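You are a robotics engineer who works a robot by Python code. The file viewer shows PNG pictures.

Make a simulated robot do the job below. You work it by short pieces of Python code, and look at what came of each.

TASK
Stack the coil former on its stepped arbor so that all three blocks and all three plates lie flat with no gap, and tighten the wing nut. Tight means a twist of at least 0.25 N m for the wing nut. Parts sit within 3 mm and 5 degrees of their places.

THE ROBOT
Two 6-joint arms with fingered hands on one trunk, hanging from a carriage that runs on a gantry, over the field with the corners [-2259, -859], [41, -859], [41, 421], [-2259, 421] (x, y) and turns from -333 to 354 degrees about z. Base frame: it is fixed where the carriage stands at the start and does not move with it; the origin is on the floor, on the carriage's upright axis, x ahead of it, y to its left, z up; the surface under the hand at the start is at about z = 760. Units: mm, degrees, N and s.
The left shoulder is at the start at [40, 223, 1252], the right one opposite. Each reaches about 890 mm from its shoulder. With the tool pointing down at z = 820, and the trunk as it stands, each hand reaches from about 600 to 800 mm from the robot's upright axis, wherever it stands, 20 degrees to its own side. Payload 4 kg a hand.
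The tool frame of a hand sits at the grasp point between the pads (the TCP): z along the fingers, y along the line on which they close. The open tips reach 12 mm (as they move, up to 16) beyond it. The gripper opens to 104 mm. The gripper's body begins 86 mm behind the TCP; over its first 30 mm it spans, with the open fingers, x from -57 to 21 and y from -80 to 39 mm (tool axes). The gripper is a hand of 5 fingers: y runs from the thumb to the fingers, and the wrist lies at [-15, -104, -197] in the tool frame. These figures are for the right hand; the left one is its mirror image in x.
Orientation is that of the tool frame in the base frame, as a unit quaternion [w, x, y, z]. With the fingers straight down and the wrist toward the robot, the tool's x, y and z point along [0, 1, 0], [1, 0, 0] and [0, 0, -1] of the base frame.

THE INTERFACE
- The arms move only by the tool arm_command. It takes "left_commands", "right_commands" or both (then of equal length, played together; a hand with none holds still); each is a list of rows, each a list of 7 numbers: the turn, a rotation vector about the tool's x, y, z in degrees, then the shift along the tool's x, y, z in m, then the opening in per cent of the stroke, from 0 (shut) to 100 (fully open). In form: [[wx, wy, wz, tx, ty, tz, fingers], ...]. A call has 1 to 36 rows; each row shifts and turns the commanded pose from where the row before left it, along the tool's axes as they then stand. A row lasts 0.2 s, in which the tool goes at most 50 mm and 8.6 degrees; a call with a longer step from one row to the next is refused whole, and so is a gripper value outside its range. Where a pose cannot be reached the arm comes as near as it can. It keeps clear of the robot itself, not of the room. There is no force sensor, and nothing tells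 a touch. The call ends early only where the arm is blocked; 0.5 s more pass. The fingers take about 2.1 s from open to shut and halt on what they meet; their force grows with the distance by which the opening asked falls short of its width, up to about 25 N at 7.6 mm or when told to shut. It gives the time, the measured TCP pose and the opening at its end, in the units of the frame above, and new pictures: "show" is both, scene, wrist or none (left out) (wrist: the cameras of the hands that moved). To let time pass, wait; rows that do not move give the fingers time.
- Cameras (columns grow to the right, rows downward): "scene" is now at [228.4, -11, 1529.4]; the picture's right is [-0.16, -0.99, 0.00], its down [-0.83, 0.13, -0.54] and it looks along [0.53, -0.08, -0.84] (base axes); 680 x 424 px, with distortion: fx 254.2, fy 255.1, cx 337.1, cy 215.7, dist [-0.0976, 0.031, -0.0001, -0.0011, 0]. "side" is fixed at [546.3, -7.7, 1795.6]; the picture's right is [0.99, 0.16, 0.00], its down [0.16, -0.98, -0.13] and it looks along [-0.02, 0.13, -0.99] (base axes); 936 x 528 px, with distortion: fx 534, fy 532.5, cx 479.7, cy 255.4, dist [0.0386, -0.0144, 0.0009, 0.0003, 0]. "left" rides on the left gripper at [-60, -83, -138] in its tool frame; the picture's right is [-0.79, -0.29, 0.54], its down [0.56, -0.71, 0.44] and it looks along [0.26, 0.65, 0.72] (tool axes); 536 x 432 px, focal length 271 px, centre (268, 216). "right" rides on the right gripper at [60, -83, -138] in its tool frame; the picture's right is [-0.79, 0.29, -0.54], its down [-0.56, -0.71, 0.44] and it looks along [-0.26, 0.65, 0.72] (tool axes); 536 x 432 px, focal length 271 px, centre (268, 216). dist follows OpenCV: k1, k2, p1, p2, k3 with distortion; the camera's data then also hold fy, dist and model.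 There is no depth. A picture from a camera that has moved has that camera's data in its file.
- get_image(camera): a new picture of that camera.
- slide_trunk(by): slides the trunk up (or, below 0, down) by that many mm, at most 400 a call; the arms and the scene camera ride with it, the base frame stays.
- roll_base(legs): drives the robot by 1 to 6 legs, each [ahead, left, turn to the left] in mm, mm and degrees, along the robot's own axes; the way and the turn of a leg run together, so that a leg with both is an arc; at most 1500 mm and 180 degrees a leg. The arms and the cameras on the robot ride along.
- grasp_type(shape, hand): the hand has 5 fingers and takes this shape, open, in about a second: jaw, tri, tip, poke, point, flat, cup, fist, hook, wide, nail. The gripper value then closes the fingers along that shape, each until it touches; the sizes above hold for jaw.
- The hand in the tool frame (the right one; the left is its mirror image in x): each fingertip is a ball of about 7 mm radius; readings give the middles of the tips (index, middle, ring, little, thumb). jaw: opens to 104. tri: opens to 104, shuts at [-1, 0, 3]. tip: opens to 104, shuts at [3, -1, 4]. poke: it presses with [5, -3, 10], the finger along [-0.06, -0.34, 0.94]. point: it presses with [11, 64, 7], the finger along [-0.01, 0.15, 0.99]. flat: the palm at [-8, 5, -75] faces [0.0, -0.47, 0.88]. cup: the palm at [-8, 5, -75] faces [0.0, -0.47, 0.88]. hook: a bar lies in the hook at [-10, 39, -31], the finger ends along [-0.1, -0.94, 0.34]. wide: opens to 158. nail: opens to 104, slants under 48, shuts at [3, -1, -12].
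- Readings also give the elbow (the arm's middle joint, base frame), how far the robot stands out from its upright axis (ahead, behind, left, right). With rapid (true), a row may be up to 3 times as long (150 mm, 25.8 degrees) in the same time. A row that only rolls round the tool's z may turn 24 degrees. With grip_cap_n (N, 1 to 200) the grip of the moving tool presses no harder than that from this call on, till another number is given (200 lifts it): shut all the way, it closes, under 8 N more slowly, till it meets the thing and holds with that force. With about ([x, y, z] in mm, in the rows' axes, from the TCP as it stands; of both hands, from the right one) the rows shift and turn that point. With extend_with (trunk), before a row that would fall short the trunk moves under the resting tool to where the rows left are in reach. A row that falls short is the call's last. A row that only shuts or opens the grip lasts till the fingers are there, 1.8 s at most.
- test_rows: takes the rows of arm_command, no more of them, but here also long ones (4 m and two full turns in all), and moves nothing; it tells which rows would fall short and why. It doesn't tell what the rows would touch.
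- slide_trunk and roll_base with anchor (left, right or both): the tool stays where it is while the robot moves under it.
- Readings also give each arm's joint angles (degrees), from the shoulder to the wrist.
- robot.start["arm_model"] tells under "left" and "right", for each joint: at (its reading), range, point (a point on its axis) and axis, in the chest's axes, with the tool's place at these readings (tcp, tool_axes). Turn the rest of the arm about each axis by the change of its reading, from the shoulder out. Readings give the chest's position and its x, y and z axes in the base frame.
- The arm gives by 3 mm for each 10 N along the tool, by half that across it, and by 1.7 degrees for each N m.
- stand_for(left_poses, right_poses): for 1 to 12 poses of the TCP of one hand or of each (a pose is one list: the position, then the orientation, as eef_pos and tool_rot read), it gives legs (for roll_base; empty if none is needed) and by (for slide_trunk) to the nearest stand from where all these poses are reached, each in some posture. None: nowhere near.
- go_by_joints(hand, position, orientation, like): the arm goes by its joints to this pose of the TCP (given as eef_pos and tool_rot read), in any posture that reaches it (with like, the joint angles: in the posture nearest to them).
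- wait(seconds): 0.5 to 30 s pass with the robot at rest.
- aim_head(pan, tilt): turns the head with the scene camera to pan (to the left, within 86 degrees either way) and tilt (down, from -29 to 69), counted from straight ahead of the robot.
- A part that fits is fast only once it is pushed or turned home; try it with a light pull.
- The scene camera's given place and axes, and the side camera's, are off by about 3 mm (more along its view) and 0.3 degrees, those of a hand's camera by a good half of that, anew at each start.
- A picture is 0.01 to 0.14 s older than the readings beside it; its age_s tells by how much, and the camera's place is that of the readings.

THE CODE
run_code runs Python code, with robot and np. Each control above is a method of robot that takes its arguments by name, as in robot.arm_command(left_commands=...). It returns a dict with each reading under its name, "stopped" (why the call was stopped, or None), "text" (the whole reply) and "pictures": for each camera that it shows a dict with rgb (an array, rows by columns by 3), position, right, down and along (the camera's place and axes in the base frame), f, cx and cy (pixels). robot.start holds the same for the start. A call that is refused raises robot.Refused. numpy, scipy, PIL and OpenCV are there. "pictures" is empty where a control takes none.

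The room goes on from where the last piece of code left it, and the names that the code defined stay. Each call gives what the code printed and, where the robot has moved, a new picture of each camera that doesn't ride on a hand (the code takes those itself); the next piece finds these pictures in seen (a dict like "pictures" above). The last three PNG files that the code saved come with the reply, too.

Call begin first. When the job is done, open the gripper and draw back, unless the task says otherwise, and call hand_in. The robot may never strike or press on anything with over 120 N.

Request:
begin()

```text
The code runs in /workdir/runs/start0.
time: 0.0
left_eef_pos: [485.0, 369.7, 1061.2]
left_tool_rot: [0.0, 0.707, 0.707, 0.001]
left_opening: 103.9
left_shape: jaw
left_fingertips: [[-12.2, 58.6, 3.4], [10.0, 58.9, 4.6], [31.4, 58.9, -0.2], [54.7, 54.3, -17.9], [0.2, -59.3, 1.9]]
left_joint angles: [23.8, 37.9, 0.0, 129.2, 38.9, -108.0, 24.1]
left_elbow: [179.7, 432.0, 1018.7]
right_eef_pos: [614.4, -174.1, 1067.4]
right_tool_rot: [0.0, 0.707, 0.707, 0.0]
right_opening: 103.4
right_shape: jaw
right_fingertips: [[11.1, 58.4, 3.2], [-9.7, 58.7, 3.8], [-30.5, 59.2, 0.6], [-55.0, 55.1, -17.8], [0.0, -59.2, 2.5]]
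right_joint angles: [45.5, -16.4, 0.0, 96.2, -16.7, -104.5, -1.8]
right_elbow: [295.7, -124.8, 1039.8]
trunk travel left (down, up): [-425.0, 375.0]
robot x, y, heading: [-1.7, 0.1, -0.1]
stands out: [691.0, 94.0, 512.0, 292.0]
chest position: [-0.1, 0.1, 1251.4]
chest axes: [[1.0, 0.0, 0.0], [0.0, 1.0, 0.0], [0.0, 0.0, 1.0]]
head pan, tilt: [-9.1, 57.6]
at 0 s; pictures: scene, side
```

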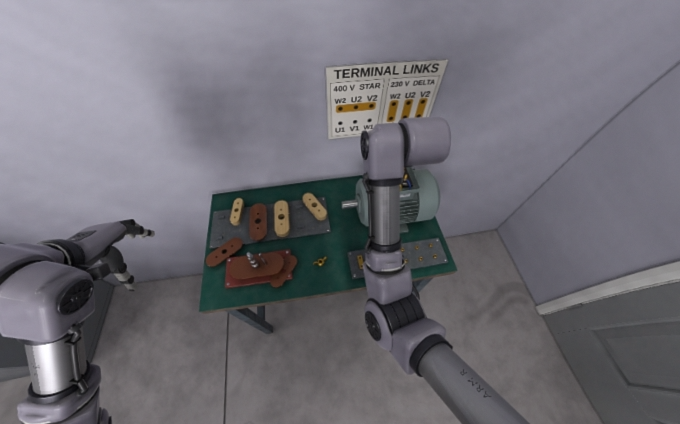

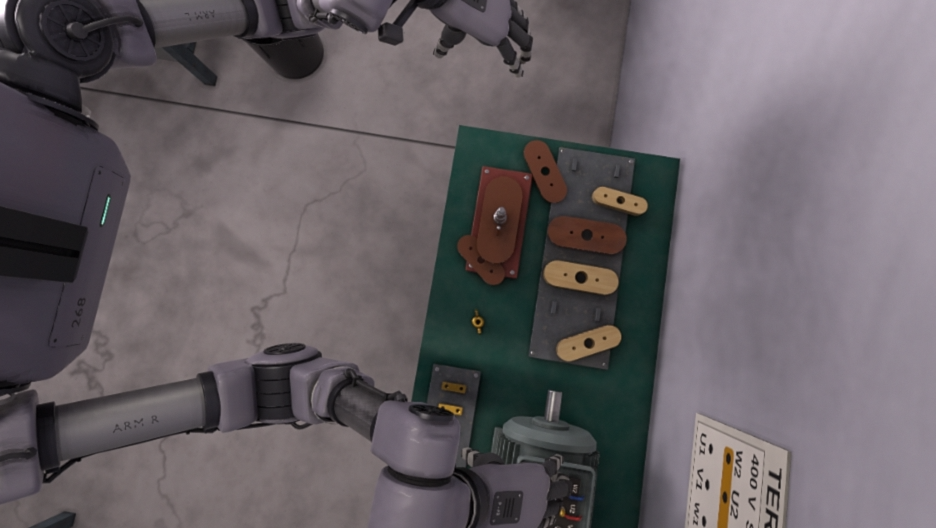

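```python
import numpy as np, cv2, json
from PIL import Image
st=robot.start
print(st.keys())
for k,v in st['pictures'].items():
    print(k,{a:(b if a!='rgb' else b.shape) for a,b in v.items()})
print(st['arm_model'])
def crop(pic,x0,y0,x1,y1,s,name):
    im=Image.fromarray(pic['rgb'] if isinstance(pic,dict) else pic).crop((x0,y0,x1,y1))
    im=im.resize((int((x1-x0)*s),int((y1-y0)*s)),Image.BICUBIC); im.save(name)
crop(st['pictures']['side'],420,110,700,390,4,'a.png')
crop(st['pictures']['scene'],190,170,370,320,6,'b.png')
```

```text
dict_keys(['stopped', 'text', 'time', 'left_eef_pos', 'left_tool_rot', 'left_opening', 'left_shape', 'left_fingertips', 'left_joint angles', 'left_elbow', 'right_eef_pos', 'right_tool_rot', 'right_opening', 'right_shape', 'right_fingertips', 'right_joint angles', 'right_elbow', 'trunk travel left (down, up)', 'robot x, y, heading', 'stands out', 'chest position', 'chest axes', 'head pan, tilt', 'pictures', 'arm_model'])
scene {'position': array([ 228.4,  -11. , 1529.4]), 'right': array([-0.1584, -0.9874,  0.    ]), 'down': array([-0.8339,  0.1338, -0.5354]), 'along': array([ 0.5287, -0.0848, -0.8446]), 'f': 254.2, 'cx': 337.1, 'cy': 215.7, 'fy': 255.1, 'dist': array([-0.0976,  0.031 , -0.0001, -0.0011,  0.    ]), 'model': 'radial', 'age_s': 0.091, 'rgb': (424, 680, 3)}
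right {'position': array([ 531.3, -114.6, 1205.7]), 'right': array([ 0.2894, -0.7874,  0.5442]), 'down': array([-0.7054, -0.5597, -0.4349]), 'along': array([ 0.647 , -0.258 , -0.7175]), 'f': 270.6, 'cx': 268.0, 'cy': 216.0, 'age_s': 0.095, 'rgb': (432, 536, 3)}
left {'position': array([ 400.2,  309.9, 1200.9]), 'right': array([-0.2895, -0.789 , -0.542 ]), 'down': array([-0.7051,  0.5587, -0.4365]), 'along': array([ 0.6472,  0.2559, -0.7181]), 'f': 270.6, 'cx': 268.0, 'cy': 216.0, 'age_s': 0.071, 'rgb': (432, 536, 3)}
side {'position': array([ 546.3,   -7.7, 1795.6]), 'right': array([0.9873, 0.1589, 0.    ]), 'down': array([ 0.1576, -0.979 , -0.1296]), 'along': array([-0.0206,  0.1279, -0.9916]), 'f': 534.0, 'cx': 479.7, 'cy': 255.4, 'fy': 532.5, 'dist': array([ 0.0386, -0.0144,  0.0009,  0.0003,  0.    ]), 'model': 'radial', 'age_s': 0.077, 'rgb': (528, 936, 3)}
{'left': {'at': [23.76, 37.9, 0.0, 129.23, 38.95, -107.96, 24.11], 'range': [[-66.0, 170.0], [-23.0, 147.0], [0.0, 0.0], [2.0, 144.0], [-164.0, 164.0], [-115.0, 115.0], [-172.0, 172.0]], 'point': [[40.0, 152.4, 0.0], [40.0, 223.0, 0.0], [72.8, 286.4, -74.5], [177.1, 434.4, -236.3], [252.3, 410.4, -169.5], [379.4, 385.9, 7.3], [412.5, 385.9, -36.6]], 'axis': [[0.0, -1.0, 0.0], [0.9153, 0.0, 0.4029], [0.0, 0.0, 0.0], [0.2475, -0.789, -0.5623], [-0.5079, 0.3885, -0.7688], [-0.3262, -0.9128, -0.2458], [-0.6018, 0.0, 0.7986]], 'slides': [False, False, False, False, False, False, False], 'tcp': [483.8, 370.9, -189.9], 'tool_axes': [[0.0, 1.0, 0.0], [1.0, 0.0, 0.0], [0.0, 0.0, -1.0]]}, 'right': {'at': [45.54, -16.39, 0.0, 96.23, -16.74, -104.52, -1.81], 'range': [[-66.0, 170.0], [-23.0, 147.0], [0.0, 0.0], [2.0, 144.0], [-164.0, 164.0], [-115.0, 115.0], [-172.0, 172.0]], 'point': [[40.0, -152.3, 0.0], [40.0, -223.0, 0.0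], [110.7, -193.9, -69.4], [296.8, -125.9, -209.6], [381.2, -120.4, -150.1], [510.3, -189.4, 13.0], [543.4, -189.4, -30.9]], 'axis': [[0.0, -1.0, 0.0], [-0.7004, 0.0, -0.7138], [0.0, 0.0, 0.0], [0.2014, -0.9594, -0.1976], [0.6219, -0.0306, 0.7825], [-0.0251, -0.9995, -0.0191], [0.6018, 0.0002, -0.7987]], 'slides': [False, False, False, False, False, False, False], 'tcp': [614.7, -174.4, -184.3], 'tool_axes': [[-0.0001, 1.0, 0.0002], [1.0, 0.0001, -0.0001], [-0.0001, 0.0002, -1.0]]}}
at 0 s; pictures: a.png, b.png
```

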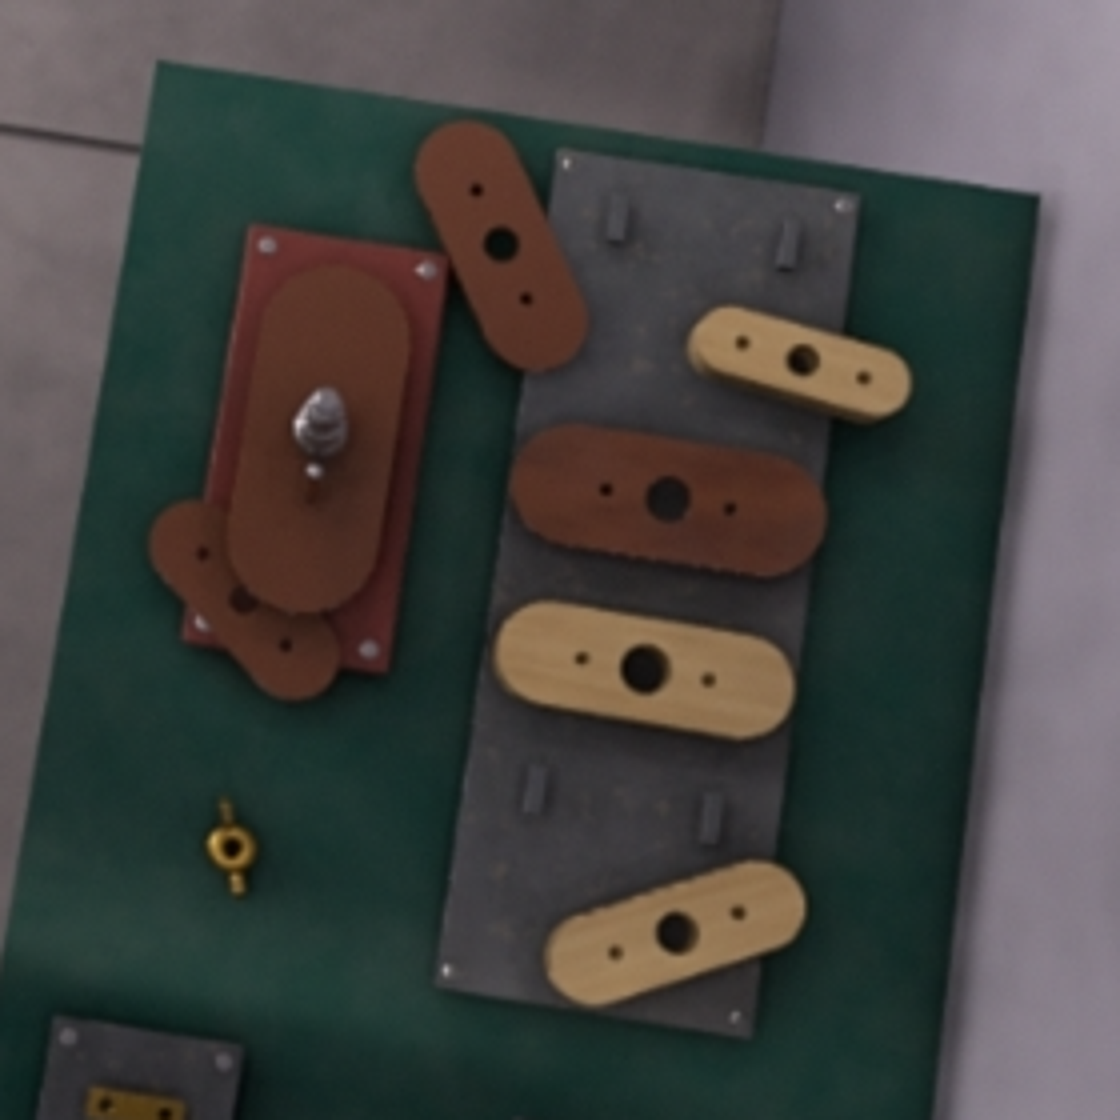

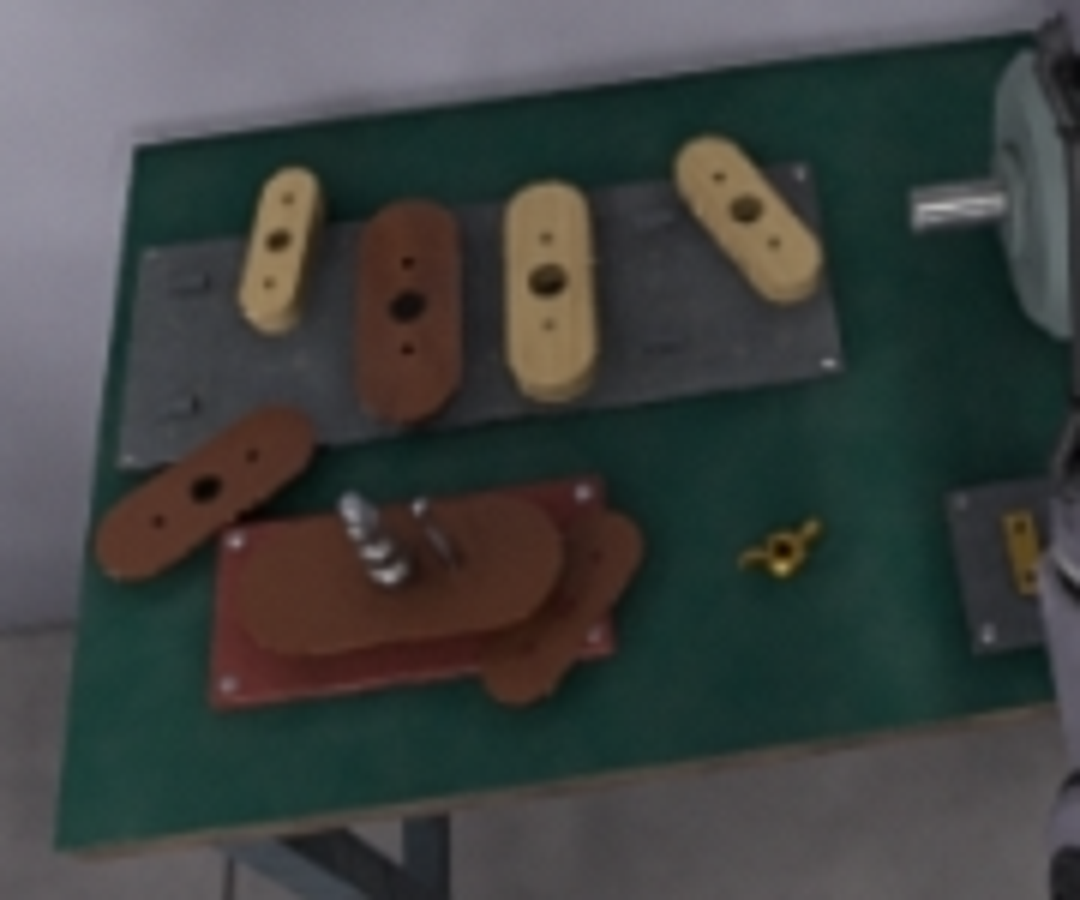

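```python
from scipy.spatial.transform import Rotation as Rot
import time
def Kd(p):
    K=np.array([[p['f'],0,p['cx']],[0,p.get('fy',p['f']),p['cy']],[0,0,1.]])
    d=np.array(p.get('dist',np.zeros(5)),float)
    return K,d
def camR(p): return np.array([p['right'],p['down'],p['along']])
def ray(p,u,v):
    K,d=Kd(p)
    x=cv2.undistortPoints(np.array([[[u,v]]],float),K,d)[0,0]
    r=camR(p).T@np.array([x[0],x[1],1.]); return r/np.linalg.norm(r)
def onz(p,u,v,z):
    r=ray(p,u,v); o=np.array(p['position']); return o+r*(z-o[2])/r[2]
def proj(p,X):
    X=np.atleast_2d(np.array(X,float)); K,d=Kd(p)
    Xc=(X-p['position'])@camR(p).T
    uv,_=cv2.projectPoints(Xc,np.zeros(3),np.zeros(3),K,d); return uv[:,0,:]
def tri(obs):
    A=np.zeros((3,3));b=np.zeros(3)
    for p,u,v in obs:
        r=ray(p,u,v);M=np.eye(3)-np.outer(r,r);A+=M;b+=M@p['position']
    X=np.linalg.solve(A,b)
    return X,[np.round(proj(p,X)[0]-[u,v],1) for p,u,v in obs]
S0=st['pictures']['side'];C0=st['pictures']['scene']
def sa(x,y): return (S0,420+(x+.5)/4-.5,110+(y+.5)/4-.5)
def sb(x,y): return (C0,190+(x+.5)/6-.5,170+(y+.5)/6-.5)
pts={'bigblock':((645,668),(547,281)),'bigplate':((668,499),(407,305)),'medblock':((677,932),(745,209)),'smallblock':((802,360),(278,240)),'medplate':((501,244),(205,488)),'nut':((231,847),(785,549)),'arbortop':((325,402),(350,500)),'pintop':((314,471),(420,506)),'tablecorner':((158,61),(57,850)),'tc2':((1040,195),(135,146)),'screw':((267,245),(228,684)),'screw2':((427,270),(235,540)),'screw3':((369,650),(584,492))}
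for k,(a,b) in pts.items(): print(k,*tri([sa(*a),sb(*b)]))
Image.fromarray(np.hstack([st['pictures']['left']['rgb'],st['pictures']['right']['rgb']])).save('a.png')
```

```text
bigblock [720.8513193  110.19680701 787.4172378 ] [array([-0.1,  1.3]), array([-0.7,  0.1])]
bigplate [722.16752602 193.49790332 780.08002877] [array([-0.1,  1.5]), array([-0.9,  0.1])]
medblock [751.29071918  -9.10406774 789.55296898] [array([-0.1,  1. ]), array([-0.5,  0.1])]
smallblock [775.34227764 269.36923784 787.25367995] [array([-0. ,  1.7]), array([-0.9,  0.1])]
medplate [625.68211251 307.76983849 772.5860628 ] [array([0.1, 1.9]), array([-1.2,  0.2])]
nut [540.83662378  -4.67547526 776.76412066] [array([-0.3,  1.6]), array([-1. ,  0.1])]
arbortop [551.55421215 191.98302965 882.49881552] [array([0. , 1.6]), array([-1. ,  0.2])]
pintop [551.60857633 163.79127928 866.03852261] [array([-0. ,  1.7]), array([-1.1,  0.2])]
tablecorner [442.69957914 378.42253952 756.96492385] [array([0.3, 2.4]), array([-1.7,  0.5])]
tc2 [888.24844842 379.9699035  756.52684586] [array([-0. ,  1.7]), array([-0.9,  0.1])]
screw [512.110678   289.08975813 771.474173  ] [array([0.1, 2. ]), array([-1.3,  0.3])]
screw2 [591.65072904 288.80904623 773.28291951] [array([0.1, 1.9]), array([-1.2,  0.2])]
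screw3 [591.50043756  98.83131001 773.53239287] [array([-0.1,  1.6]), array([-0.9,  0.1])]
at 0 s; pictures: a.png
```

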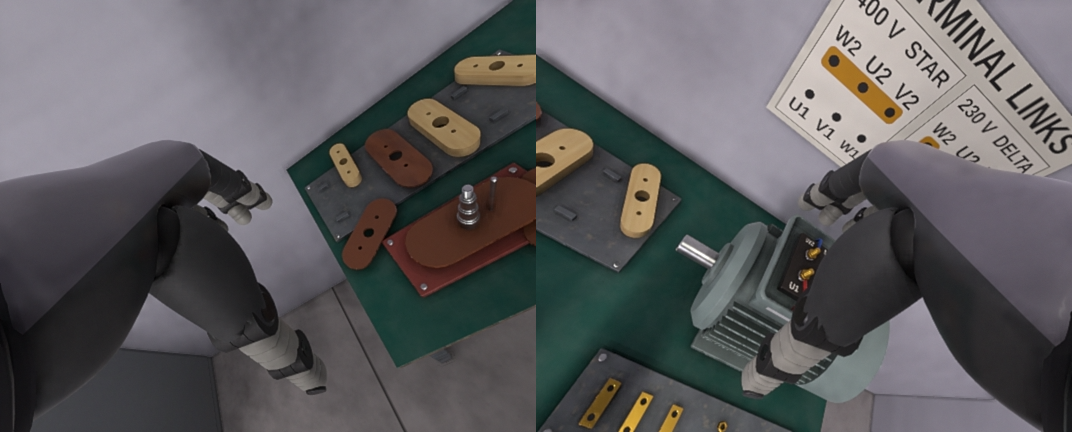

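```python
from scipy.optimize import least_squares
AM=st['arm_model']
def q2R(q): return Rot.from_quat([q[1],q[2],q[3],q[0]]).as_matrix()
def R2q(R):
    q=Rot.from_matrix(R).as_quat(); return [float(q[3]),float(q[0]),float(q[1]),float(q[2])]
def rv(v): return Rot.from_rotvec(np.radians(v)).as_matrix()
def Rz(a): return rv([0,0,a])
R0=np.array([[0,1,0],[1,0,0],[0,0,-1.]]).T
def fk(h,q,full=False):
    m=AM[h];R=np.eye(3);t=np.zeros(3);P=[]
    for i in range(7):
        a=np.array(m['axis'][i]);p=np.array(m['point'][i])
        P.append(R@p+t)
        if np.linalg.norm(a)<.5: continue
        Ri=rv(a/np.linalg.norm(a)*(q[i]-m['at'][i]))
        t=R@(p-Ri@p)+t;R=R@Ri
    pos=R@np.array(m['tcp'])+t; RR=R@np.array(m['tool_axes']).T
    return (pos,RR,P) if full else (pos,RR)
IDX=[0,1,3,4,5,6]
def ik(h,pos,R,q0,chest=None):
    cp,cR=chest if chest is not None else (np.array(L['chest position']),np.array(L['chest axes']).T)
    p=cR.T@(np.array(pos)-cp);Rt=cR.T@R
    rg=np.array(AM[h]['range'])[IDX]
    def f(x):
        q=np.zeros(7);q[IDX]=x;a,b=fk(h,q)
        return np.r_[a-p,200*Rot.from_matrix(Rt.T@b).as_rotvec()]
    x0=np.clip(np.array(q0,float)[IDX],rg[:,0]+.01,rg[:,1]-.01)
    s=least_squares(f,x0,bounds=(rg[:,0],rg[:,1]),max_nfev=60)
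    q=np.zeros(7);q[IDX]=s.x
    return q,np.linalg.norm(s.fun),float(np.min(np.minimum(s.x-rg[:,0],rg[:,1]-s.x)))
L=dict(st)
def upd(r):
    for k,v in r.items():
        if k not in('pictures',): L[k]=v
    if r.get('stopped'): print('STOPPED',r['stopped'])
    return r
def pose(h): return np.array(L[h+'_eef_pos']),q2R(L[h+'_tool_rot'])
for h in('left','right'):
    print(ik(h,*pose(h),L[h+'_joint angles']))
np.set_printoptions(precision=1,suppress=True,linewidth=160)
for h in('left','right'):
  for pos in([551,192,850],[721,110,790],[626,308,780],[541,-5,780]):
    for yaw in (-135,-90,-45,0,45,90,135):
        q,e,m=ik(h,pos,Rz(yaw)@R0,L[h+'_joint angles'])
        print(h,pos,yaw,q,round(e,1),round(m,1))
```

```text
(array([  24.10401643,   36.90795158,    0.        ,  129.04044459,
         38.02981933, -108.4680016 ,   23.43632295]), np.float64(8.172037901521957e-14), 6.531998404153697)
(array([  45.55312448,  -16.44297885,    0.        ,   96.26448379,
        -16.80992845, -104.55834536,   -1.83163391]), np.float64(6.534604528506334e-14), 6.557021146995169)
left [551, 192, 850] -135 [  61.3   -2.1    0.    25.4   27.9 -115.  -127.4] 20.2 0.0
left [551, 192, 850] -90 [  33.8    3.4    0.    80.7   42.8 -109.7  -75.1] 0.0 5.3
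left [551, 192, 850] -45 [ 21.1  -0.6   0.   99.   24.6 -91.9 -37.8] 0.0 22.4
left [551, 192, 850] 0 [ 15.7 -14.4   0.  100.9 -13.7 -79.3  -2.8] 0.0 8.6
left [551, 192, 850] 45 [ 18.5 -22.9   0.   87.7 -48.7 -79.9  44.5] 0.0 0.1
left [551, 192, 850] 90 [  30.8  -21.9    0.    66.2  -56.4 -102.    91.9] 0.0 1.1
left [551, 192, 850] 135 [  56.6  -16.1    0.    22.5  -28.6 -115.   147.5] 20.8 0.0
left [721, 110, 790] -135 [  65.2   -8.5    0.    15.    24.   -82.3 -129.2] 100.6 13.0
left [721, 110, 790] -90 [ 63.2  -5.6   0.   16.5  34.2 -67.5 -93.5] 56.4 14.5
left [721, 110, 790] -45 [ 61.9  -7.5   0.   14.8  25.  -48.3 -51.2] 8.1 12.8
left [721, 110, 790] 0 [ 48.5 -14.7   0.   31.4 -20.5 -45.2  17.7] 0.0 8.3
left [721, 110, 790] 45 [ 60.1 -18.2   0.    2.  -52.8 -52.   88.6] 15.0 0.0
left [721, 110, 790] 90 [ 62.  -20.    0.    2.3 -45.7 -70.4 123.1] 64.2 0.3
left [721, 110, 790] 135 [ 64.6 -18.7   0.    5.6 -25.1 -83.3 155.4] 105.8 3.6
left [626, 308, 780] -135 [  62.4    6.8    0.    15.6   24.8  -96.6 -142.3] 51.7 13.6
left [626, 308, 780] -90 [  60.    11.9    0.    18.3   41.8  -84.8 -106.4] 15.5 16.3
left [626, 308, 780] -45 [ 34.9  12.9   0.   62.6  39.6 -74.7 -52.9] 0.0 35.9
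left [626, 308, 780] 0 [ 25.2   4.7   0.   74.7   5.2 -63.   -1.4] 0.0 27.7
left [626, 308, 780] 45 [ 28.7  -3.8   0.   63.6 -31.5 -67.7  51.8] 0.0 19.2
left [626, 308, 780] 90 [ 45.2  -6.4   0.   33.1 -41.6 -84.  101.3] 0.0 16.6
left [626, 308, 780] 135 [ 61.8  -4.8   0.    5.6 -25.7 -90.2 143.7] 32.2 3.6
left [541, -5, 780] -135 [  59.9  -19.4    0.    14.7   23.   -92.8 -118.9] 3.7 3.6
left [541, -5, 780] -90 [ 32.3 -20.2   0.   65.5  19.4 -92.2 -78. ] 0.0 2.8
left [541, -5, 780] -45 [ 20.4 -23.    0.   79.9   7.5 -74.9 -42.8] 24.5 0.0
left [541, -5, 780] 0 [ 19.1 -23.    0.   77.2  -8.2 -65.1   0. ] 77.5 0.0
left [541, -5, 780] 45 [ 33.9 -23.    0.   50.4 -31.  -75.4  59.4] 114.2 0.0
left [541, -5, 780] 90 [ 60.8 -23.    0.    2.  -25.  -84.  119.2] 104.5 0.0
left [541, -5, 780] 135 [ 62.4 -23.    0.    4.4  -8.6 -97.7 160.5] 77.5 0.0
right [551, 192, 850] -135 [ 69.1 -23.    0.    7.4  20.5 -99.3 162.5] 200.8 0.0
right [551, 192, 850] -90 [ 70.1 -23.    0.    2.6   6.5 -83.8 110.6] 227.5 0.0
right [551, 192, 850] -45 [ 68.4 -23.    0.    2.    5.9 -61.5  57.8] 219.3 0.0
right [551, 192, 850] 0 [ 66.9 -23.    0.    2.   26.2 -46.1  -3.1] 176.8 0.0
right [551, 192, 850] 45 [ 67.6 -23.    0.    2.   43.9 -51.  -52.9] 117.1 0.0
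right [551, 192, 850] 90 [ 69.5 -23.    0.    2.   48.1 -66.1 -87.2] 76.6 0.0
right [551, 192, 850] 135 [  67.2  -23.     0.     9.6   43.6  -85.6 -115.9] 95.8 0.0
right [721, 110, 790] -135 [ 65.9 -23.    0.    7.7  -3.2 -77.5 155.8] 183.7 0.0
right [721, 110, 790] -90 [ 64.  -23.    0.    3.3 -22.6 -59.2 115. ] 170.2 0.0
right [721, 110, 790] -45 [ 53.  -23.    0.    2.  -72.7 -28.4 110. ] 125.5 0.0
right [721, 110, 790] 0 [ 52.2 -23.    0.    2.  -83.7 -14.   86.5] 72.6 0.0
right [721, 110, 790] 45 [ 60.9 -23.    0.   11.   16.5 -33.9 -38.8] 51.4 0.0
right [721, 110, 790] 90 [ 62.  -22.7   0.   14.7  26.1 -52.1 -81. ] 84.6 0.3
right [721, 110, 790] 135 [  64.1  -23.     0.    14.2   23.9  -69.5 -118.3] 131.5 0.0
right [626, 308, 780] -135 [ 62.6 -23.    0.    9.5  26.  -79.6 154.3] 286.4 0.0
right [626, 308, 780] -90 [ 61.6 -23.    0.    6.7  12.6 -61.6 100.6] 298.0 0.0
right [626, 308, 780] -45 [ 59.5 -23.    0.    2.9  23.7 -32.1  34. ] 270.6 0.0
right [626, 308, 780] 0 [  56.2  -23.     0.     2.   164.    12.2 -152.5] 151.6 0.0
right [626, 308, 780] 45 [ 57.5 -23.    0.    2.   83.6 -28.6 -99.3] 159.2 0.0
right [626, 308, 780] 90 [  59.3  -23.     0.     8.2   60.6  -50.9 -102.7] 159.6 0.0
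right [626, 308, 780] 135 [  60.1  -23.     0.    11.8   51.6  -68.1 -126.6] 195.3 0.0
right [541, -5, 780] -135 [ 62.3 -23.    0.    4.3 -10.1 -98.  160.6] 70.5 0.0
right [541, -5, 780] -90 [ 60.6 -23.    0.    2.  -26.6 -84.5 119.7] 98.0 0.0
right [541, -5, 780] -45 [ 32.1 -23.    0.   53.3 -32.3 -75.6  58.5] 108.4 0.0
right [541, -5, 780] 0 [ 18.3 -23.    0.   78.6  -9.4 -65.3  -0.1] 71.7 0.0
right [541, -5, 780] 45 [ 19.7 -23.    0.   81.4   6.4 -75.3 -42.9] 19.0 0.0
right [541, -5, 780] 90 [ 31.9 -19.1   0.   66.5  20.3 -93.1 -78.2] 0.0 3.9
right [541, -5, 780] 135 [  59.9  -18.5    0.    14.7   23.2  -93.6 -119.6] 2.0 4.5
at 0 s; pictures: none, as the robot has not moved
```

```python
CMD={h:pose(h) for h in('left','right')}
OPEN={'left':100.,'right':100.}
LOG=[]
def mkrows(p0,Ra,p1,Rb,op0,op1,v=40,w=8,n=None):
    rel=Rot.from_matrix(Ra.T@Rb).as_rotvec()
    if n is None: n=int(max(1,np.ceil(np.linalg.norm(p1-p0)/v),np.ceil(np.degrees(np.linalg.norm(rel))/w)))
    rows=[];R=Ra.copy();d=(p1-p0)/n
    for i in range(n):
        rows.append([*np.degrees(rel/n),*(R.T@d/1000),op0+(op1-op0)*(i+1)/n])
        R=R@Rot.from_rotvec(rel/n).as_matrix()
    return [[float(x) for x in r] for r in rows]
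def rep(h):
    p,R=pose(h);cp,cR=CMD[h]
    print(h,'t',L['time'],'pos',p,'err',p-cp,'roterr',np.degrees(Rot.from_matrix(R@cR.T).as_rotvec()).round(2).tolist(),'open',L[h+'_opening'],'q',L[h+'_joint angles'],'chest z',L['chest position'][2])
def go(h,pos=None,R=None,op=None,v=40,w=8,n=None,quiet=False,hold=0,**kw):
    p0,Ra=CMD[h]
    p1=p0 if pos is None else np.array(pos,float); Rb=Ra if R is None else R
    op1=OPEN[h] if op is None else op
    rows=mkrows(p0,Ra,p1,Rb,op1,op1,v,w,n)+[[0,0,0,0,0,0,float(op1)]]*hold
    for i in range(0,len(rows),36):
        r=upd(robot.arm_command(**{h+'_commands':rows[i:i+36]},**kw))
        if r.get('stopped'):
            print(r['text']);CMD[h]=pose(h);OPEN[h]=op1;return r
    CMD[h]=(p1,Rb);OPEN[h]=op1
    LOG.append((h,p1,Rb,dict(L)))
    if not quiet: rep(h)
    return r
PICS=[]
def snap(cam,name=None,s=2):
    r=robot.get_image(camera=cam);p=r['pictures'][cam]
    p['cam']=cam
    if cam in CMD: p['cmd']=CMD[cam];p['pose']=pose(cam);p['q']=L[cam+'_joint angles']
    PICS.append(p)
    if name: crop(p,0,0,p['rgb'].shape[1],p['rgb'].shape[0],s,name)
    return p
r=go('left',[520,260,990],R0)
print(r['text'])
p=snap('left','a.png')
print({a:b for a,b in p.items() if a!='rgb'})
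print(pose('left')[1].T@(p['position']-pose('left')[0]))
```

```text
left t 1.3 pos [520.2 263.3 989.5] err [ 0.2  3.3 -0.5] roterr [0.08, 0.08, 0.0] open 103.9 q [25.1, -2.0, 0.0, 119.5, -2.1, -107.7, -1.0] chest z 1251.4
time: 1.3
left_eef_pos: [520.2, 263.3, 989.5]
left_tool_rot: [-0.001, 0.707, 0.707, 0.0]
left_opening: 103.9
left_shape: jaw
left_fingertips: [[-12.2, 58.6, 3.4], [10.0, 58.9, 4.6], [31.4, 58.9, -0.2], [54.7, 54.3, -17.9], [0.2, -59.3, 1.9]]
left_joint angles: [25.1, -2.0, 0.0, 119.5, -2.1, -107.7, -1.0]
left_elbow: [215.6, 211.9, 953.0]
right_eef_pos: [614.4, -174.1, 1067.4]
right_tool_rot: [0.0, 0.707, 0.707, 0.0]
right_opening: 103.4
right_shape: jaw
right_fingertips: [[11.1, 58.4, 3.2], [-9.7, 58.7, 3.8], [-30.5, 59.2, 0.6], [-55.0, 55.1, -17.8], [0.0, -59.2, 2.5]]
right_joint angles: [45.5, -16.4, 0.0, 96.2, -16.8, -104.5, -1.8]
right_elbow: [295.7, -124.8, 1039.8]
left joints allow a turn about the tool's z of: [70.0, -30.0]
trunk travel left (down, up): [-425.0, 375.0]
robot x, y, heading: [-1.7, 0.1, -0.1]
stands out: [691.0, 94.0, 325.0, 292.0]
chest position: [-0.2, 0.1, 1251.4]
chest axes: [[1.0, 0.0, 0.0], [0.0, 1.0, 0.0], [0.0, 0.0, 1.0]]
head pan, tilt: [-9.1, 57.6]
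{'position': array([ 437.3,  201.2, 1129. ]), 'right': array([-0.3, -0.8, -0.5]), 'down': array([-0.7,  0.6, -0.4]), 'along': array([ 0.6,  0.3, -0.7]), 'f': 270.6, 'cx': 268.0, 'cy': 216.0, 'age_s': 0.069, 'cam': 'left', 'cmd': (array([520., 260., 990.]), array([[ 0.,  1.,  0.],
       [ 1.,  0.,  0.],
       [ 0.,  0., -1.]])), 'pose': (array([520.2, 263.3, 989.5]), array([[ 0.,  1., -0.],
       [ 1.,  0.,  0.],
       [ 0., -0., -1.]])), 'q': [25.1, -2.0, 0.0, 119.5, -2.1, -107.7, -1.0]}
[ -61.9  -83.1 -139.5]
at 1 s; pictures: scene, side, a.png
```

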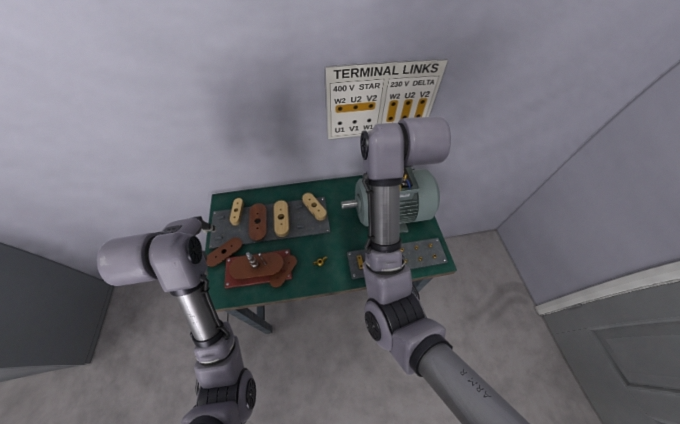

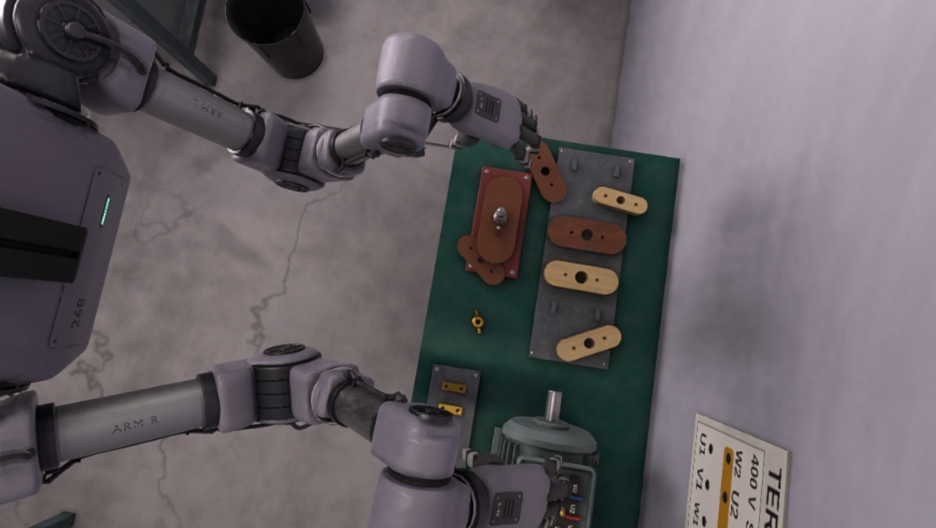

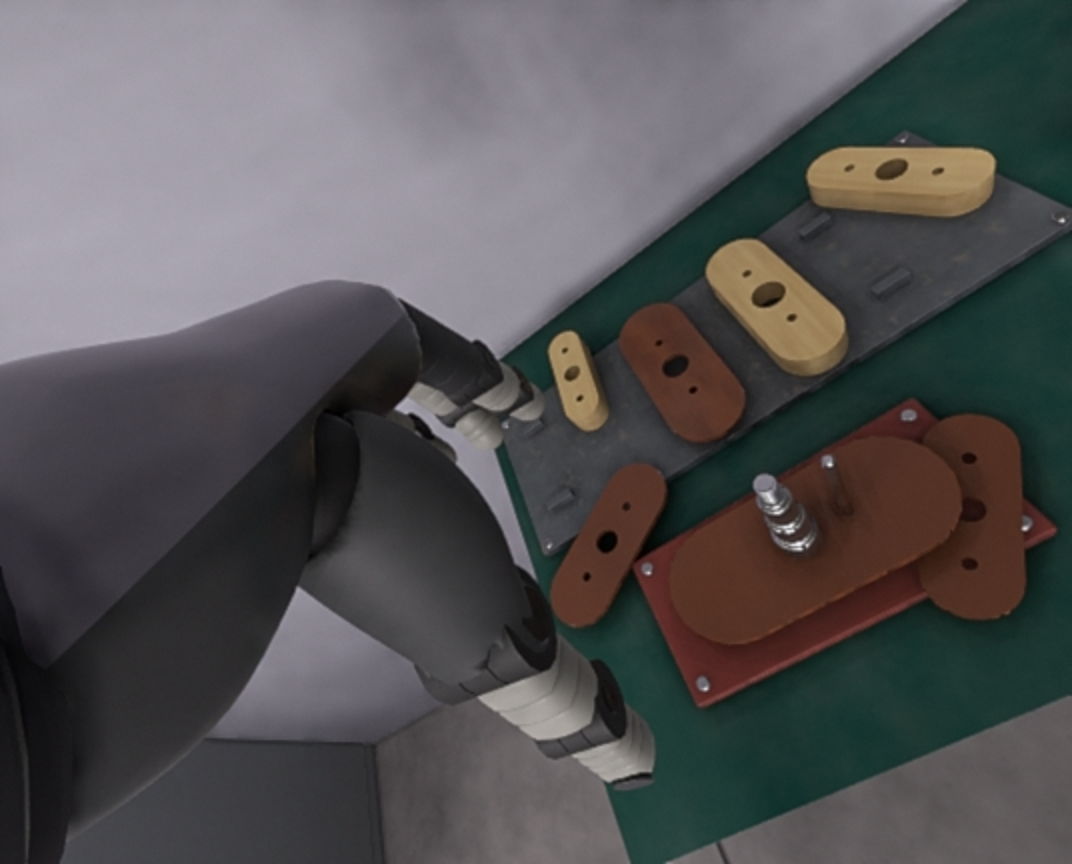

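```python
def chk(p):
    h=p['cam'];pos,R=p['pose'];cp,cR=p['cmd']
    a,b=fk(h,p['q']);a=np.array(L['chest axes']).T@a+np.array(L['chest position'])
    print('cam in meas',R.T@(p['position']-pos),'in cmd',cR.T@(p['position']-cp),'fk-cmd',a-cp,'axes',np.degrees(Rot.from_matrix(cR.T@camR(p).T).as_rotvec()).round(2).tolist())
chk(p)
V=[p]
for i,(pos,R) in enumerate([([540,300,930],R0),([650,260,900],R0),([680,160,900],Rz(-30)@R0),([560,170,940],Rz(-30)@R0)]):
    go('left',pos,R);p=snap('left',f'v{i}.png');chk(p);V.append(p)
    r=upd(robot.wait(seconds=1));rep('left');p=snap('left');chk(p)
```

```text
cam in meas [ -61.9  -83.1 -139.5] in cmd [ -58.8  -82.7 -139. ] fk-cmd [-0.2  3.2 -1.1] axes [-35.08, -47.37, -140.79]
left t 2.2 pos [540.3 301.9 930.7] err [0.3 1.9 0.7] roterr [0.08, 0.08, 0.0] open 103.9 q [19.9, 7.3, 0.0, 112.6, 7.1, -95.4, 2.8] chest z 1251.4
cam in meas [ -59.8  -84.1 -138.6] in cmd [ -58.1  -83.6 -139.3] fk-cmd [-0.4  2.5  0.8] axes [-35.09, -47.23, -140.81]
left t 3.2 pos [540.3 301.6 930.8] err [0.3 1.6 0.8] roterr [0.08, -0.08, 0.0] open 103.9 q [19.8, 7.3, 0.0, 112.7, 7.0, -95.3, 2.8] chest z 1251.4
cam in meas [ -60.1  -84.7 -138.7] in cmd [ -58.7  -84.6 -139.3] fk-cmd [-0.6  2.8  0.8] axes [-34.96, -47.43, -140.76]
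left t 4.4 pos [649.6 261.  900. ] err [-0.4  1.   0. ] roterr [0.08, 0.08, 0.0] open 103.9 q [33.9, -1.4, 0.0, 83.3, -1.4, -80.4, 0.1] chest z 1251.4
cam in meas [ -62.   -82.2 -139.5] in cmd [ -61.2  -82.4 -139.5] fk-cmd [-0.6  0.7 -0.4] axes [-35.03, -47.2, -140.76]
left t 5.4 pos [649.1 261.  899.9] err [-0.9  1.  -0.1] roterr [0.0, 0.0, 0.0] open 103.9 q [33.7, -1.4, 0.0, 83.6, -1.4, -80.3, 0.2] chest z 1251.4
cam in meas [ -60.6  -84.1 -138.3] in cmd [ -59.6  -85.  -138.2] fk-cmd [-1.1  0.7 -0.4] axes [-35.04, -47.36, -140.86]
left t 6.8 pos [680.4 160.9 900. ] err [0.4 0.9 0. ] roterr [0.06, -0.1, 0.0] open 103.9 q [42.2, -6.9, 0.0, 71.0, 10.8, -79.9, -25.6] chest z 1251.4
cam in meas [ -61.6  -82.8 -138.2] in cmd [ -60.8  -83.  -138. ] fk-cmd [-0.2  1.1 -0.2] axes [-35.35, -47.41, -140.73]
left t 7.8 pos [678.3 160.  900.8] err [-1.7  0.   0.8] roterr [-0.1, -0.06, 0.1] open 103.9 q [42.1, -7.0, 0.0, 71.2, 10.7, -79.9, -25.5] chest z 1251.4
cam in meas [ -60.3  -82.6 -139.5] in cmd [ -61.2  -84.2 -140.2] fk-cmd [-0.5  0.3  0.2] axes [-35.12, -47.58, -140.75]
left t 9.0 pos [559.2 170.7 939.1] err [-0.8  0.7 -0.9] roterr [-0.03, -0.41, 0.1] open 103.9 q [26.5, -9.7, 0.0, 106.9, 7.9, -100.1, -24.4] chest z 1251.4
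cam in meas [ -61.   -84.2 -139.1] in cmd [ -61.4  -86.  -137.5] fk-cmd [-1.3  0.2 -1.5] axes [-35.5, -47.7, -140.81]
left t 10.0 pos [559.5 170.8 939.5] err [-0.5  0.8 -0.5] roterr [-0.04, -0.16, 0.0] open 103.9 q [26.7, -9.6, 0.0, 106.7, 8.0, -100.4, -24.3] chest z 1251.4
cam in meas [ -62.   -83.3 -139.1] in cmd [ -61.6  -84.5 -138.3] fk-cmd [-1.4  0.6 -1.4] axes [-35.1, -47.6, -140.82]
at 10 s; pictures: scene, side, v1.png, v2.png, v3.png
```

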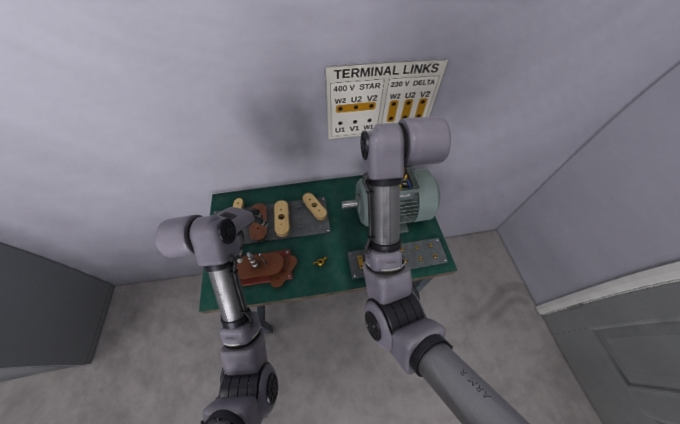

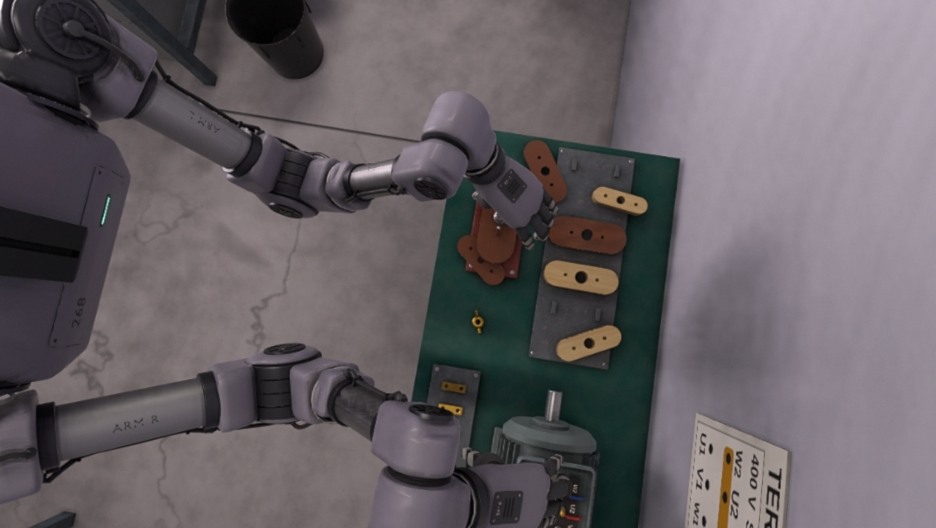

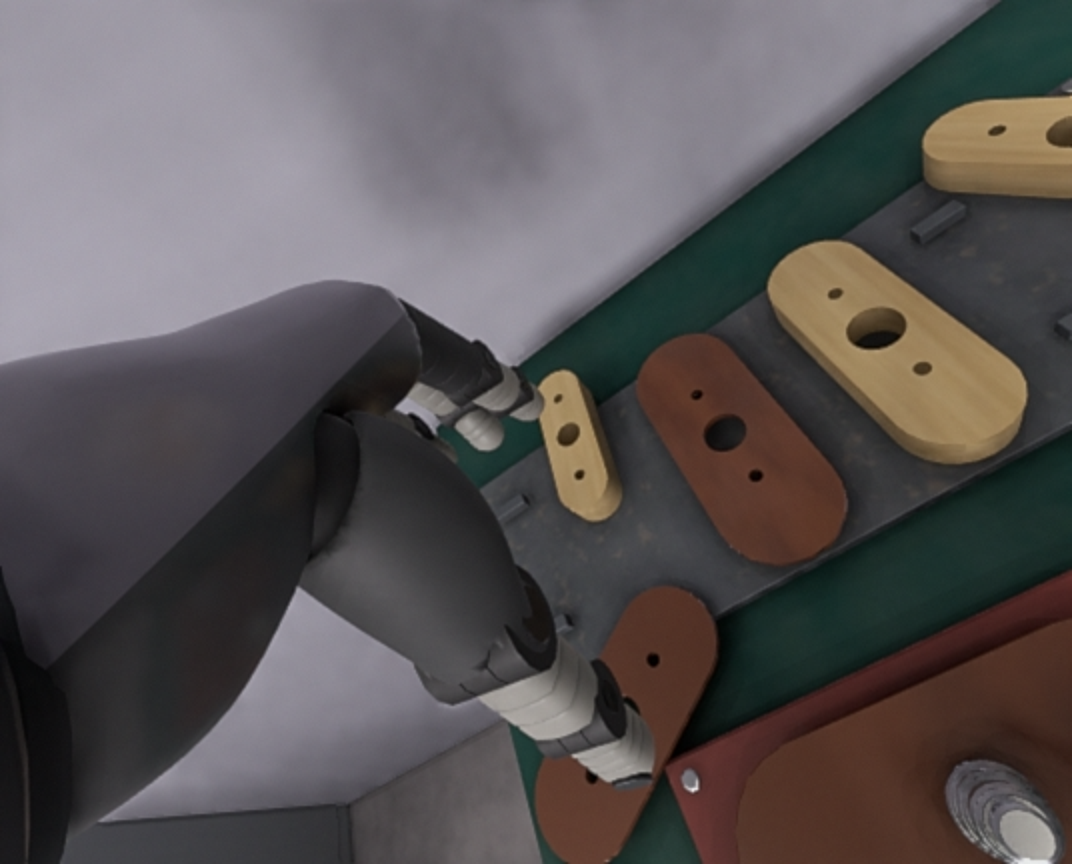

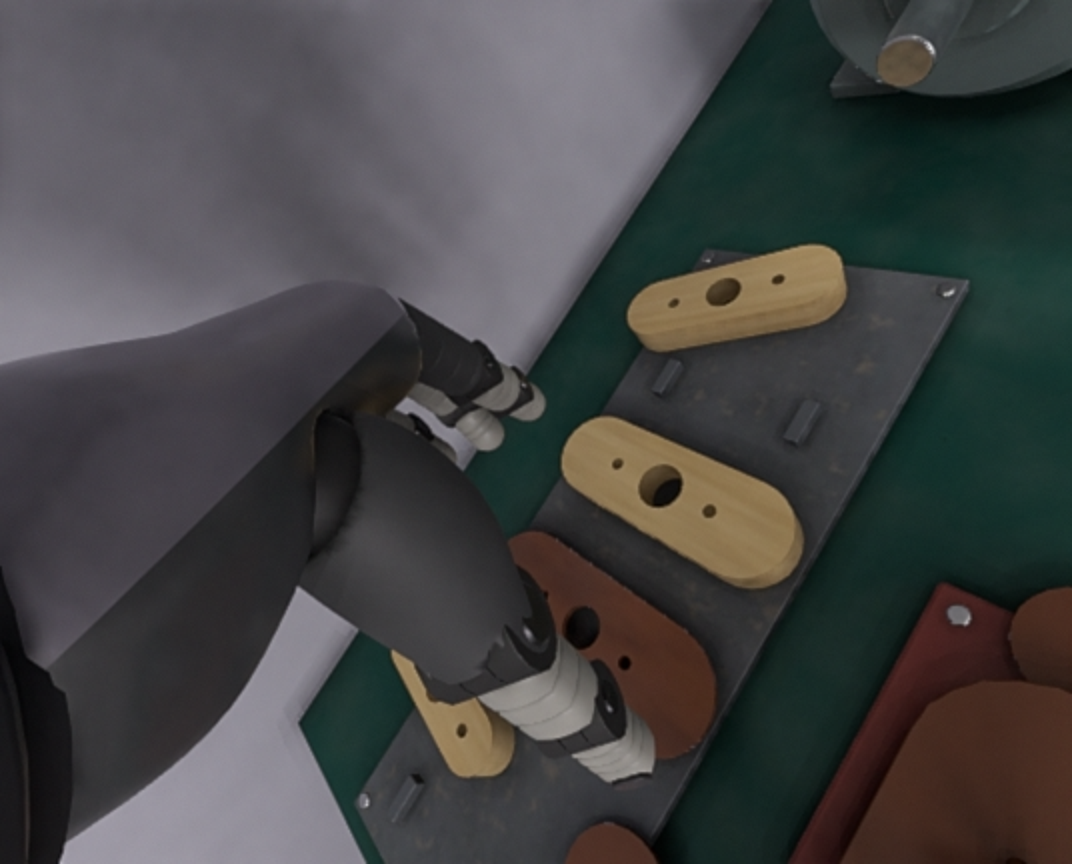

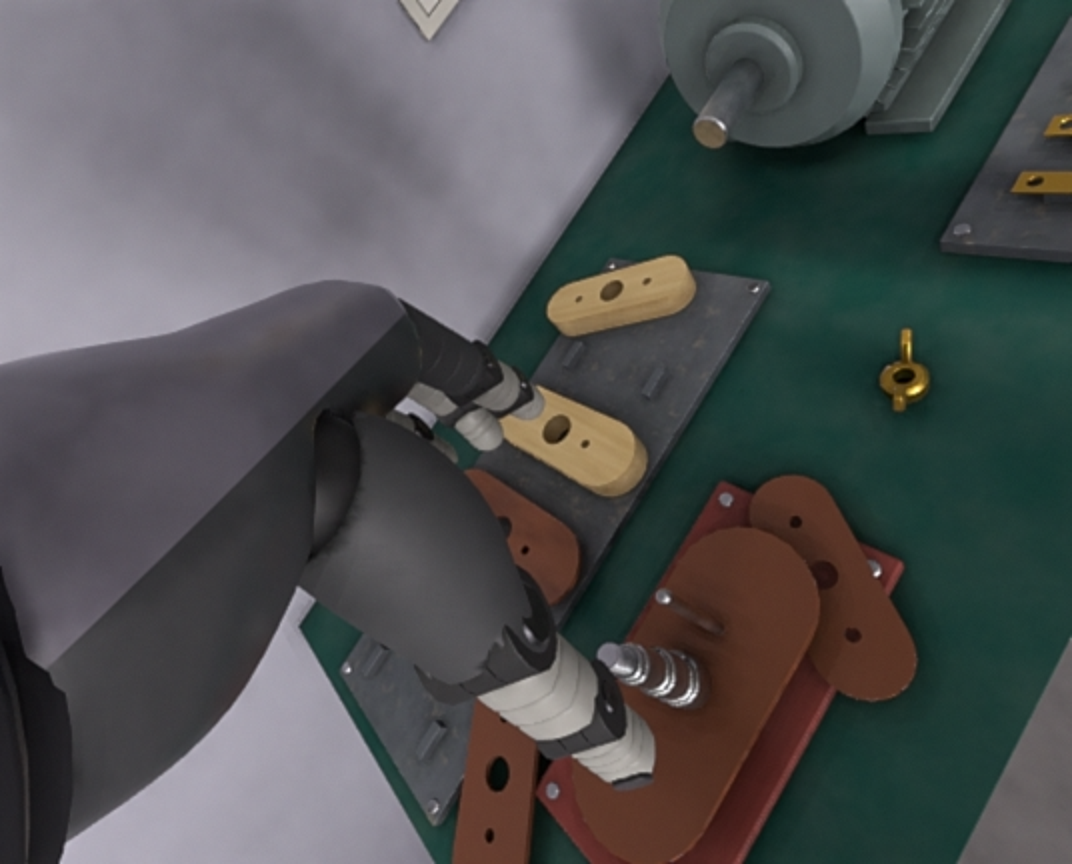

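```python
CAMT={'left':np.array([-60.8,-83.5,-139.0]),'right':np.array([60,-83,-138.])}
RCT={'left':rv([-35.1,-47.45,-140.79]),'right':(st['pictures']['right'] and R0.T@camR(st['pictures']['right']).T)}
def viewpose(h,R,target,uv,dist):
    d=np.array([(uv[0]-268)/270.6,(uv[1]-216)/270.6,1]);d/=np.linalg.norm(d)
    dw=R@RCT[h]@d; c=np.array(target)-dw*dist
    return c-R@CAMT[h],c
def Rt(yaw=0,pitch=0,roll=0): # pitch>0: fingers forward ; roll about hand's forward axis
    return Rz(yaw)@rv([0,-pitch,0])@rv([roll,0,0])@R0
for yaw,pitch,roll in[(0,20,0),(0,30,0),(-45,30,0),(-60,30,0),(-80,30,0),(20,30,0)]:
    R=Rt(yaw,pitch,roll);pos,c=viewpose('left',R,[551,192,830],(400,200),200)
    for bx,by in[(0,0),(-150,0),(-200,150),(-100,200)]:
        q,e,m=ik('left',pos,R,L['left_joint angles'],(np.array([bx,by,1251.4]),np.eye(3)))
        print(yaw,pitch,pos,c,(bx,by),q,round(e,1),round(m,1))
```

```text
0 20 [525.9 281.5 855.7] [399.8 220.7 957.8] (0, 0) [ -0.9   2.6   0.  114.8   1.6 -56.8   1.3] 0.0 25.6
0 20 [525.9 281.5 855.7] [399.8 220.7 957.8] (-150, 0) [ 23.6   1.5   0.   82.6   1.7 -49.2  -0.3] 0.0 24.5
0 20 [525.9 281.5 855.7] [399.8 220.7 957.8] (-200, 150) [ 33.2 -15.6   0.   62.3 -22.5 -39.9  11.2] 0.0 7.4
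0 20 [525.9 281.5 855.7] [399.8 220.7 957.8] (-100, 200) [ 17.5 -23.    0.   86.1 -17.9 -47.8  -1.5] 25.6 0.0
0 30 [521.8 281.5 851. ] [380.  220.7 929.6] (0, 0) [ -7.    2.6   0.  114.1   1.1 -40.    1.6] 0.0 25.6
0 30 [521.8 281.5 851. ] [380.  220.7 929.6] (-150, 0) [ 17.9   1.5   0.   84.4   1.8 -35.3  -0.3] 0.0 24.5
0 30 [521.8 281.5 851. ] [380.  220.7 929.6] (-200, 150) [ 27.4 -15.7   0.   64.  -28.2 -26.1  15.6] 0.0 7.3
0 30 [521.8 281.5 851. ] [380.  220.7 929.6] (-100, 200) [ 11.5 -23.    0.   87.7 -15.  -32.4  -5.3] 27.7 0.0
-45 30 [593.6 276.  851. ] [450.4 333.3 929.6] (0, 0) [ 15.5  24.8   0.   90.1  74.5 -58.5 -52.9] 0.0 47.8
-45 30 [593.6 276.  851. ] [450.4 333.3 929.6] (-150, 0) [ 58.9  15.6   0.   21.3  76.2 -57.8 -86.4] 5.2 19.3
-45 30 [593.6 276.  851. ] [450.4 333.3 929.6] (-200, 150) [ 60.9   1.1   0.   20.1  66.4 -42.8 -80.1] 19.8 18.1
-45 30 [593.6 276.  851. ] [450.4 333.3 929.6] (-100, 200) [ 32.8  -5.1   0.   69.5  45.8 -55.1 -54.5] 0.0 17.9
-60 30 [613.9 262.1 851. ] [490.3 354.5 929.6] (0, 0) [ 28.9  22.5   0.   71.8  81.7 -74.3 -69.4] 0.0 40.7
-60 30 [613.9 262.1 851. ] [490.3 354.5 929.6] (-150, 0) [ 60.7  14.2   0.   21.1  73.1 -63.1 -91.2] 45.2 19.1
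-60 30 [613.9 262.1 851. ] [490.3 354.5 929.6] (-200, 150) [ 62.2   0.7   0.   20.2  65.9 -49.2 -86.1] 61.4 18.2
-60 30 [613.9 262.1 851. ] [490.3 354.5 929.6] (-100, 200) [ 49.7  -1.7   0.   40.9  62.2 -61.7 -76. ] 0.0 21.3
-80 30 [634.1 236.3 851. ] [549.6 365.4 929.6] (0, 0) [  58.6   16.1    0.    21.5   74.8  -90.6 -100.2] 3.2 19.5
-80 30 [634.1 236.3 851. ] [549.6 365.4 929.6] (-150, 0) [ 63.   11.6   0.   20.9  68.2 -70.2 -98.1] 93.2 18.9
-80 30 [634.1 236.3 851. ] [549.6 365.4 929.6] (-200, 150) [ 63.9  -0.8   0.   20.1  63.4 -56.8 -93.6] 112.8 18.1
-80 30 [634.1 236.3 851. ] [549.6 365.4 929.6] (-100, 200) [ 62.   -3.    0.   20.4  65.  -66.4 -93.2] 45.4 18.4
20 30 [492.9 266.1 851. ] [380.4 160.5 929.6] (0, 0) [-10.1 -14.3   0.  111.2 -37.6 -36.5  24.9] 0.0 8.7
20 30 [492.9 266.1 851. ] [380.4 160.5 929.6] (-150, 0) [ 14.2  -8.2   0.   82.3 -42.2 -36.1  37.4] 0.0 14.8
20 30 [492.9 266.1 851. ] [380.4 160.5 929.6] (-200, 150) [ 24.6 -21.2   0.   58.8 -74.8 -34.9  63.2] 0.0 1.8
20 30 [492.9 266.1 851. ] [380.4 160.5 929.6] (-100, 200) [   4.2  -23.     0.    73.4 -106.3  -20.6   90.2] 50.7 0.0
at 10 s; pictures: none, as the robot has not moved
```

```python
go('left',[520,300,950],R0)
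go('left',[510,290,865],Rt(0,30));p=snap('left');V.append(p);crop(p,268,60,536,400,3.5,'a.png')
go('left',[440,280,835],Rt(0,45));p=snap('left');V.append(p);crop(p,268,60,536,400,3.5,'b.png')
go('left',[500,300,900],Rt(-20,30))
go('left',[600,295,865],Rt(-50,30));p=snap('left');V.append(p);crop(p,268,60,536,400,3.5,'c.png')
```

```text
left t 11.2 pos [513.7 299.5 951.2] err [-6.3 -0.5  1.2] roterr [-0.32, -0.16, -0.16] open 103.9 q [18.3, 8.0, 0.0, 119.7, 8.1, -100.5, 4.2] chest z 1251.4
left t 12.4 pos [507.1 291.7 864.8] err [-2.9  1.7 -0.2] roterr [0.23, 0.08, 0.06] open 104.0 q [-9.5, 5.5, 0.0, 118.4, 1.8, -42.0, 3.9] chest z 1251.4
left t 13.2 pos [439.9 278.3 835.6] err [-0.1 -1.7  0.6] roterr [0.09, -0.08, 0.21] open 104.0 q [-25.9, 1.9, 0.0, 114.6, -6.5, -6.6, 8.2] chest z 1251.4
left t 14.4 pos [500.6 300.5 900.1] err [0.6 0.5 0.1] roterr [0.05, 0.36, -0.08] open 104.0 q [-10.1, 28.6, 0.0, 123.2, 35.5, -42.7, -5.5] chest z 1251.4
left t 15.6 pos [599.7 293.6 866.9] err [-0.3 -1.4  1.9] roterr [0.12, 0.18, -0.22] open 104.0 q [20.4, 28.0, 0.0, 84.7, 81.2, -64.7, -57.9] chest z 1251.4
at 16 s; pictures: scene, side, a.png, b.png, c.png
```

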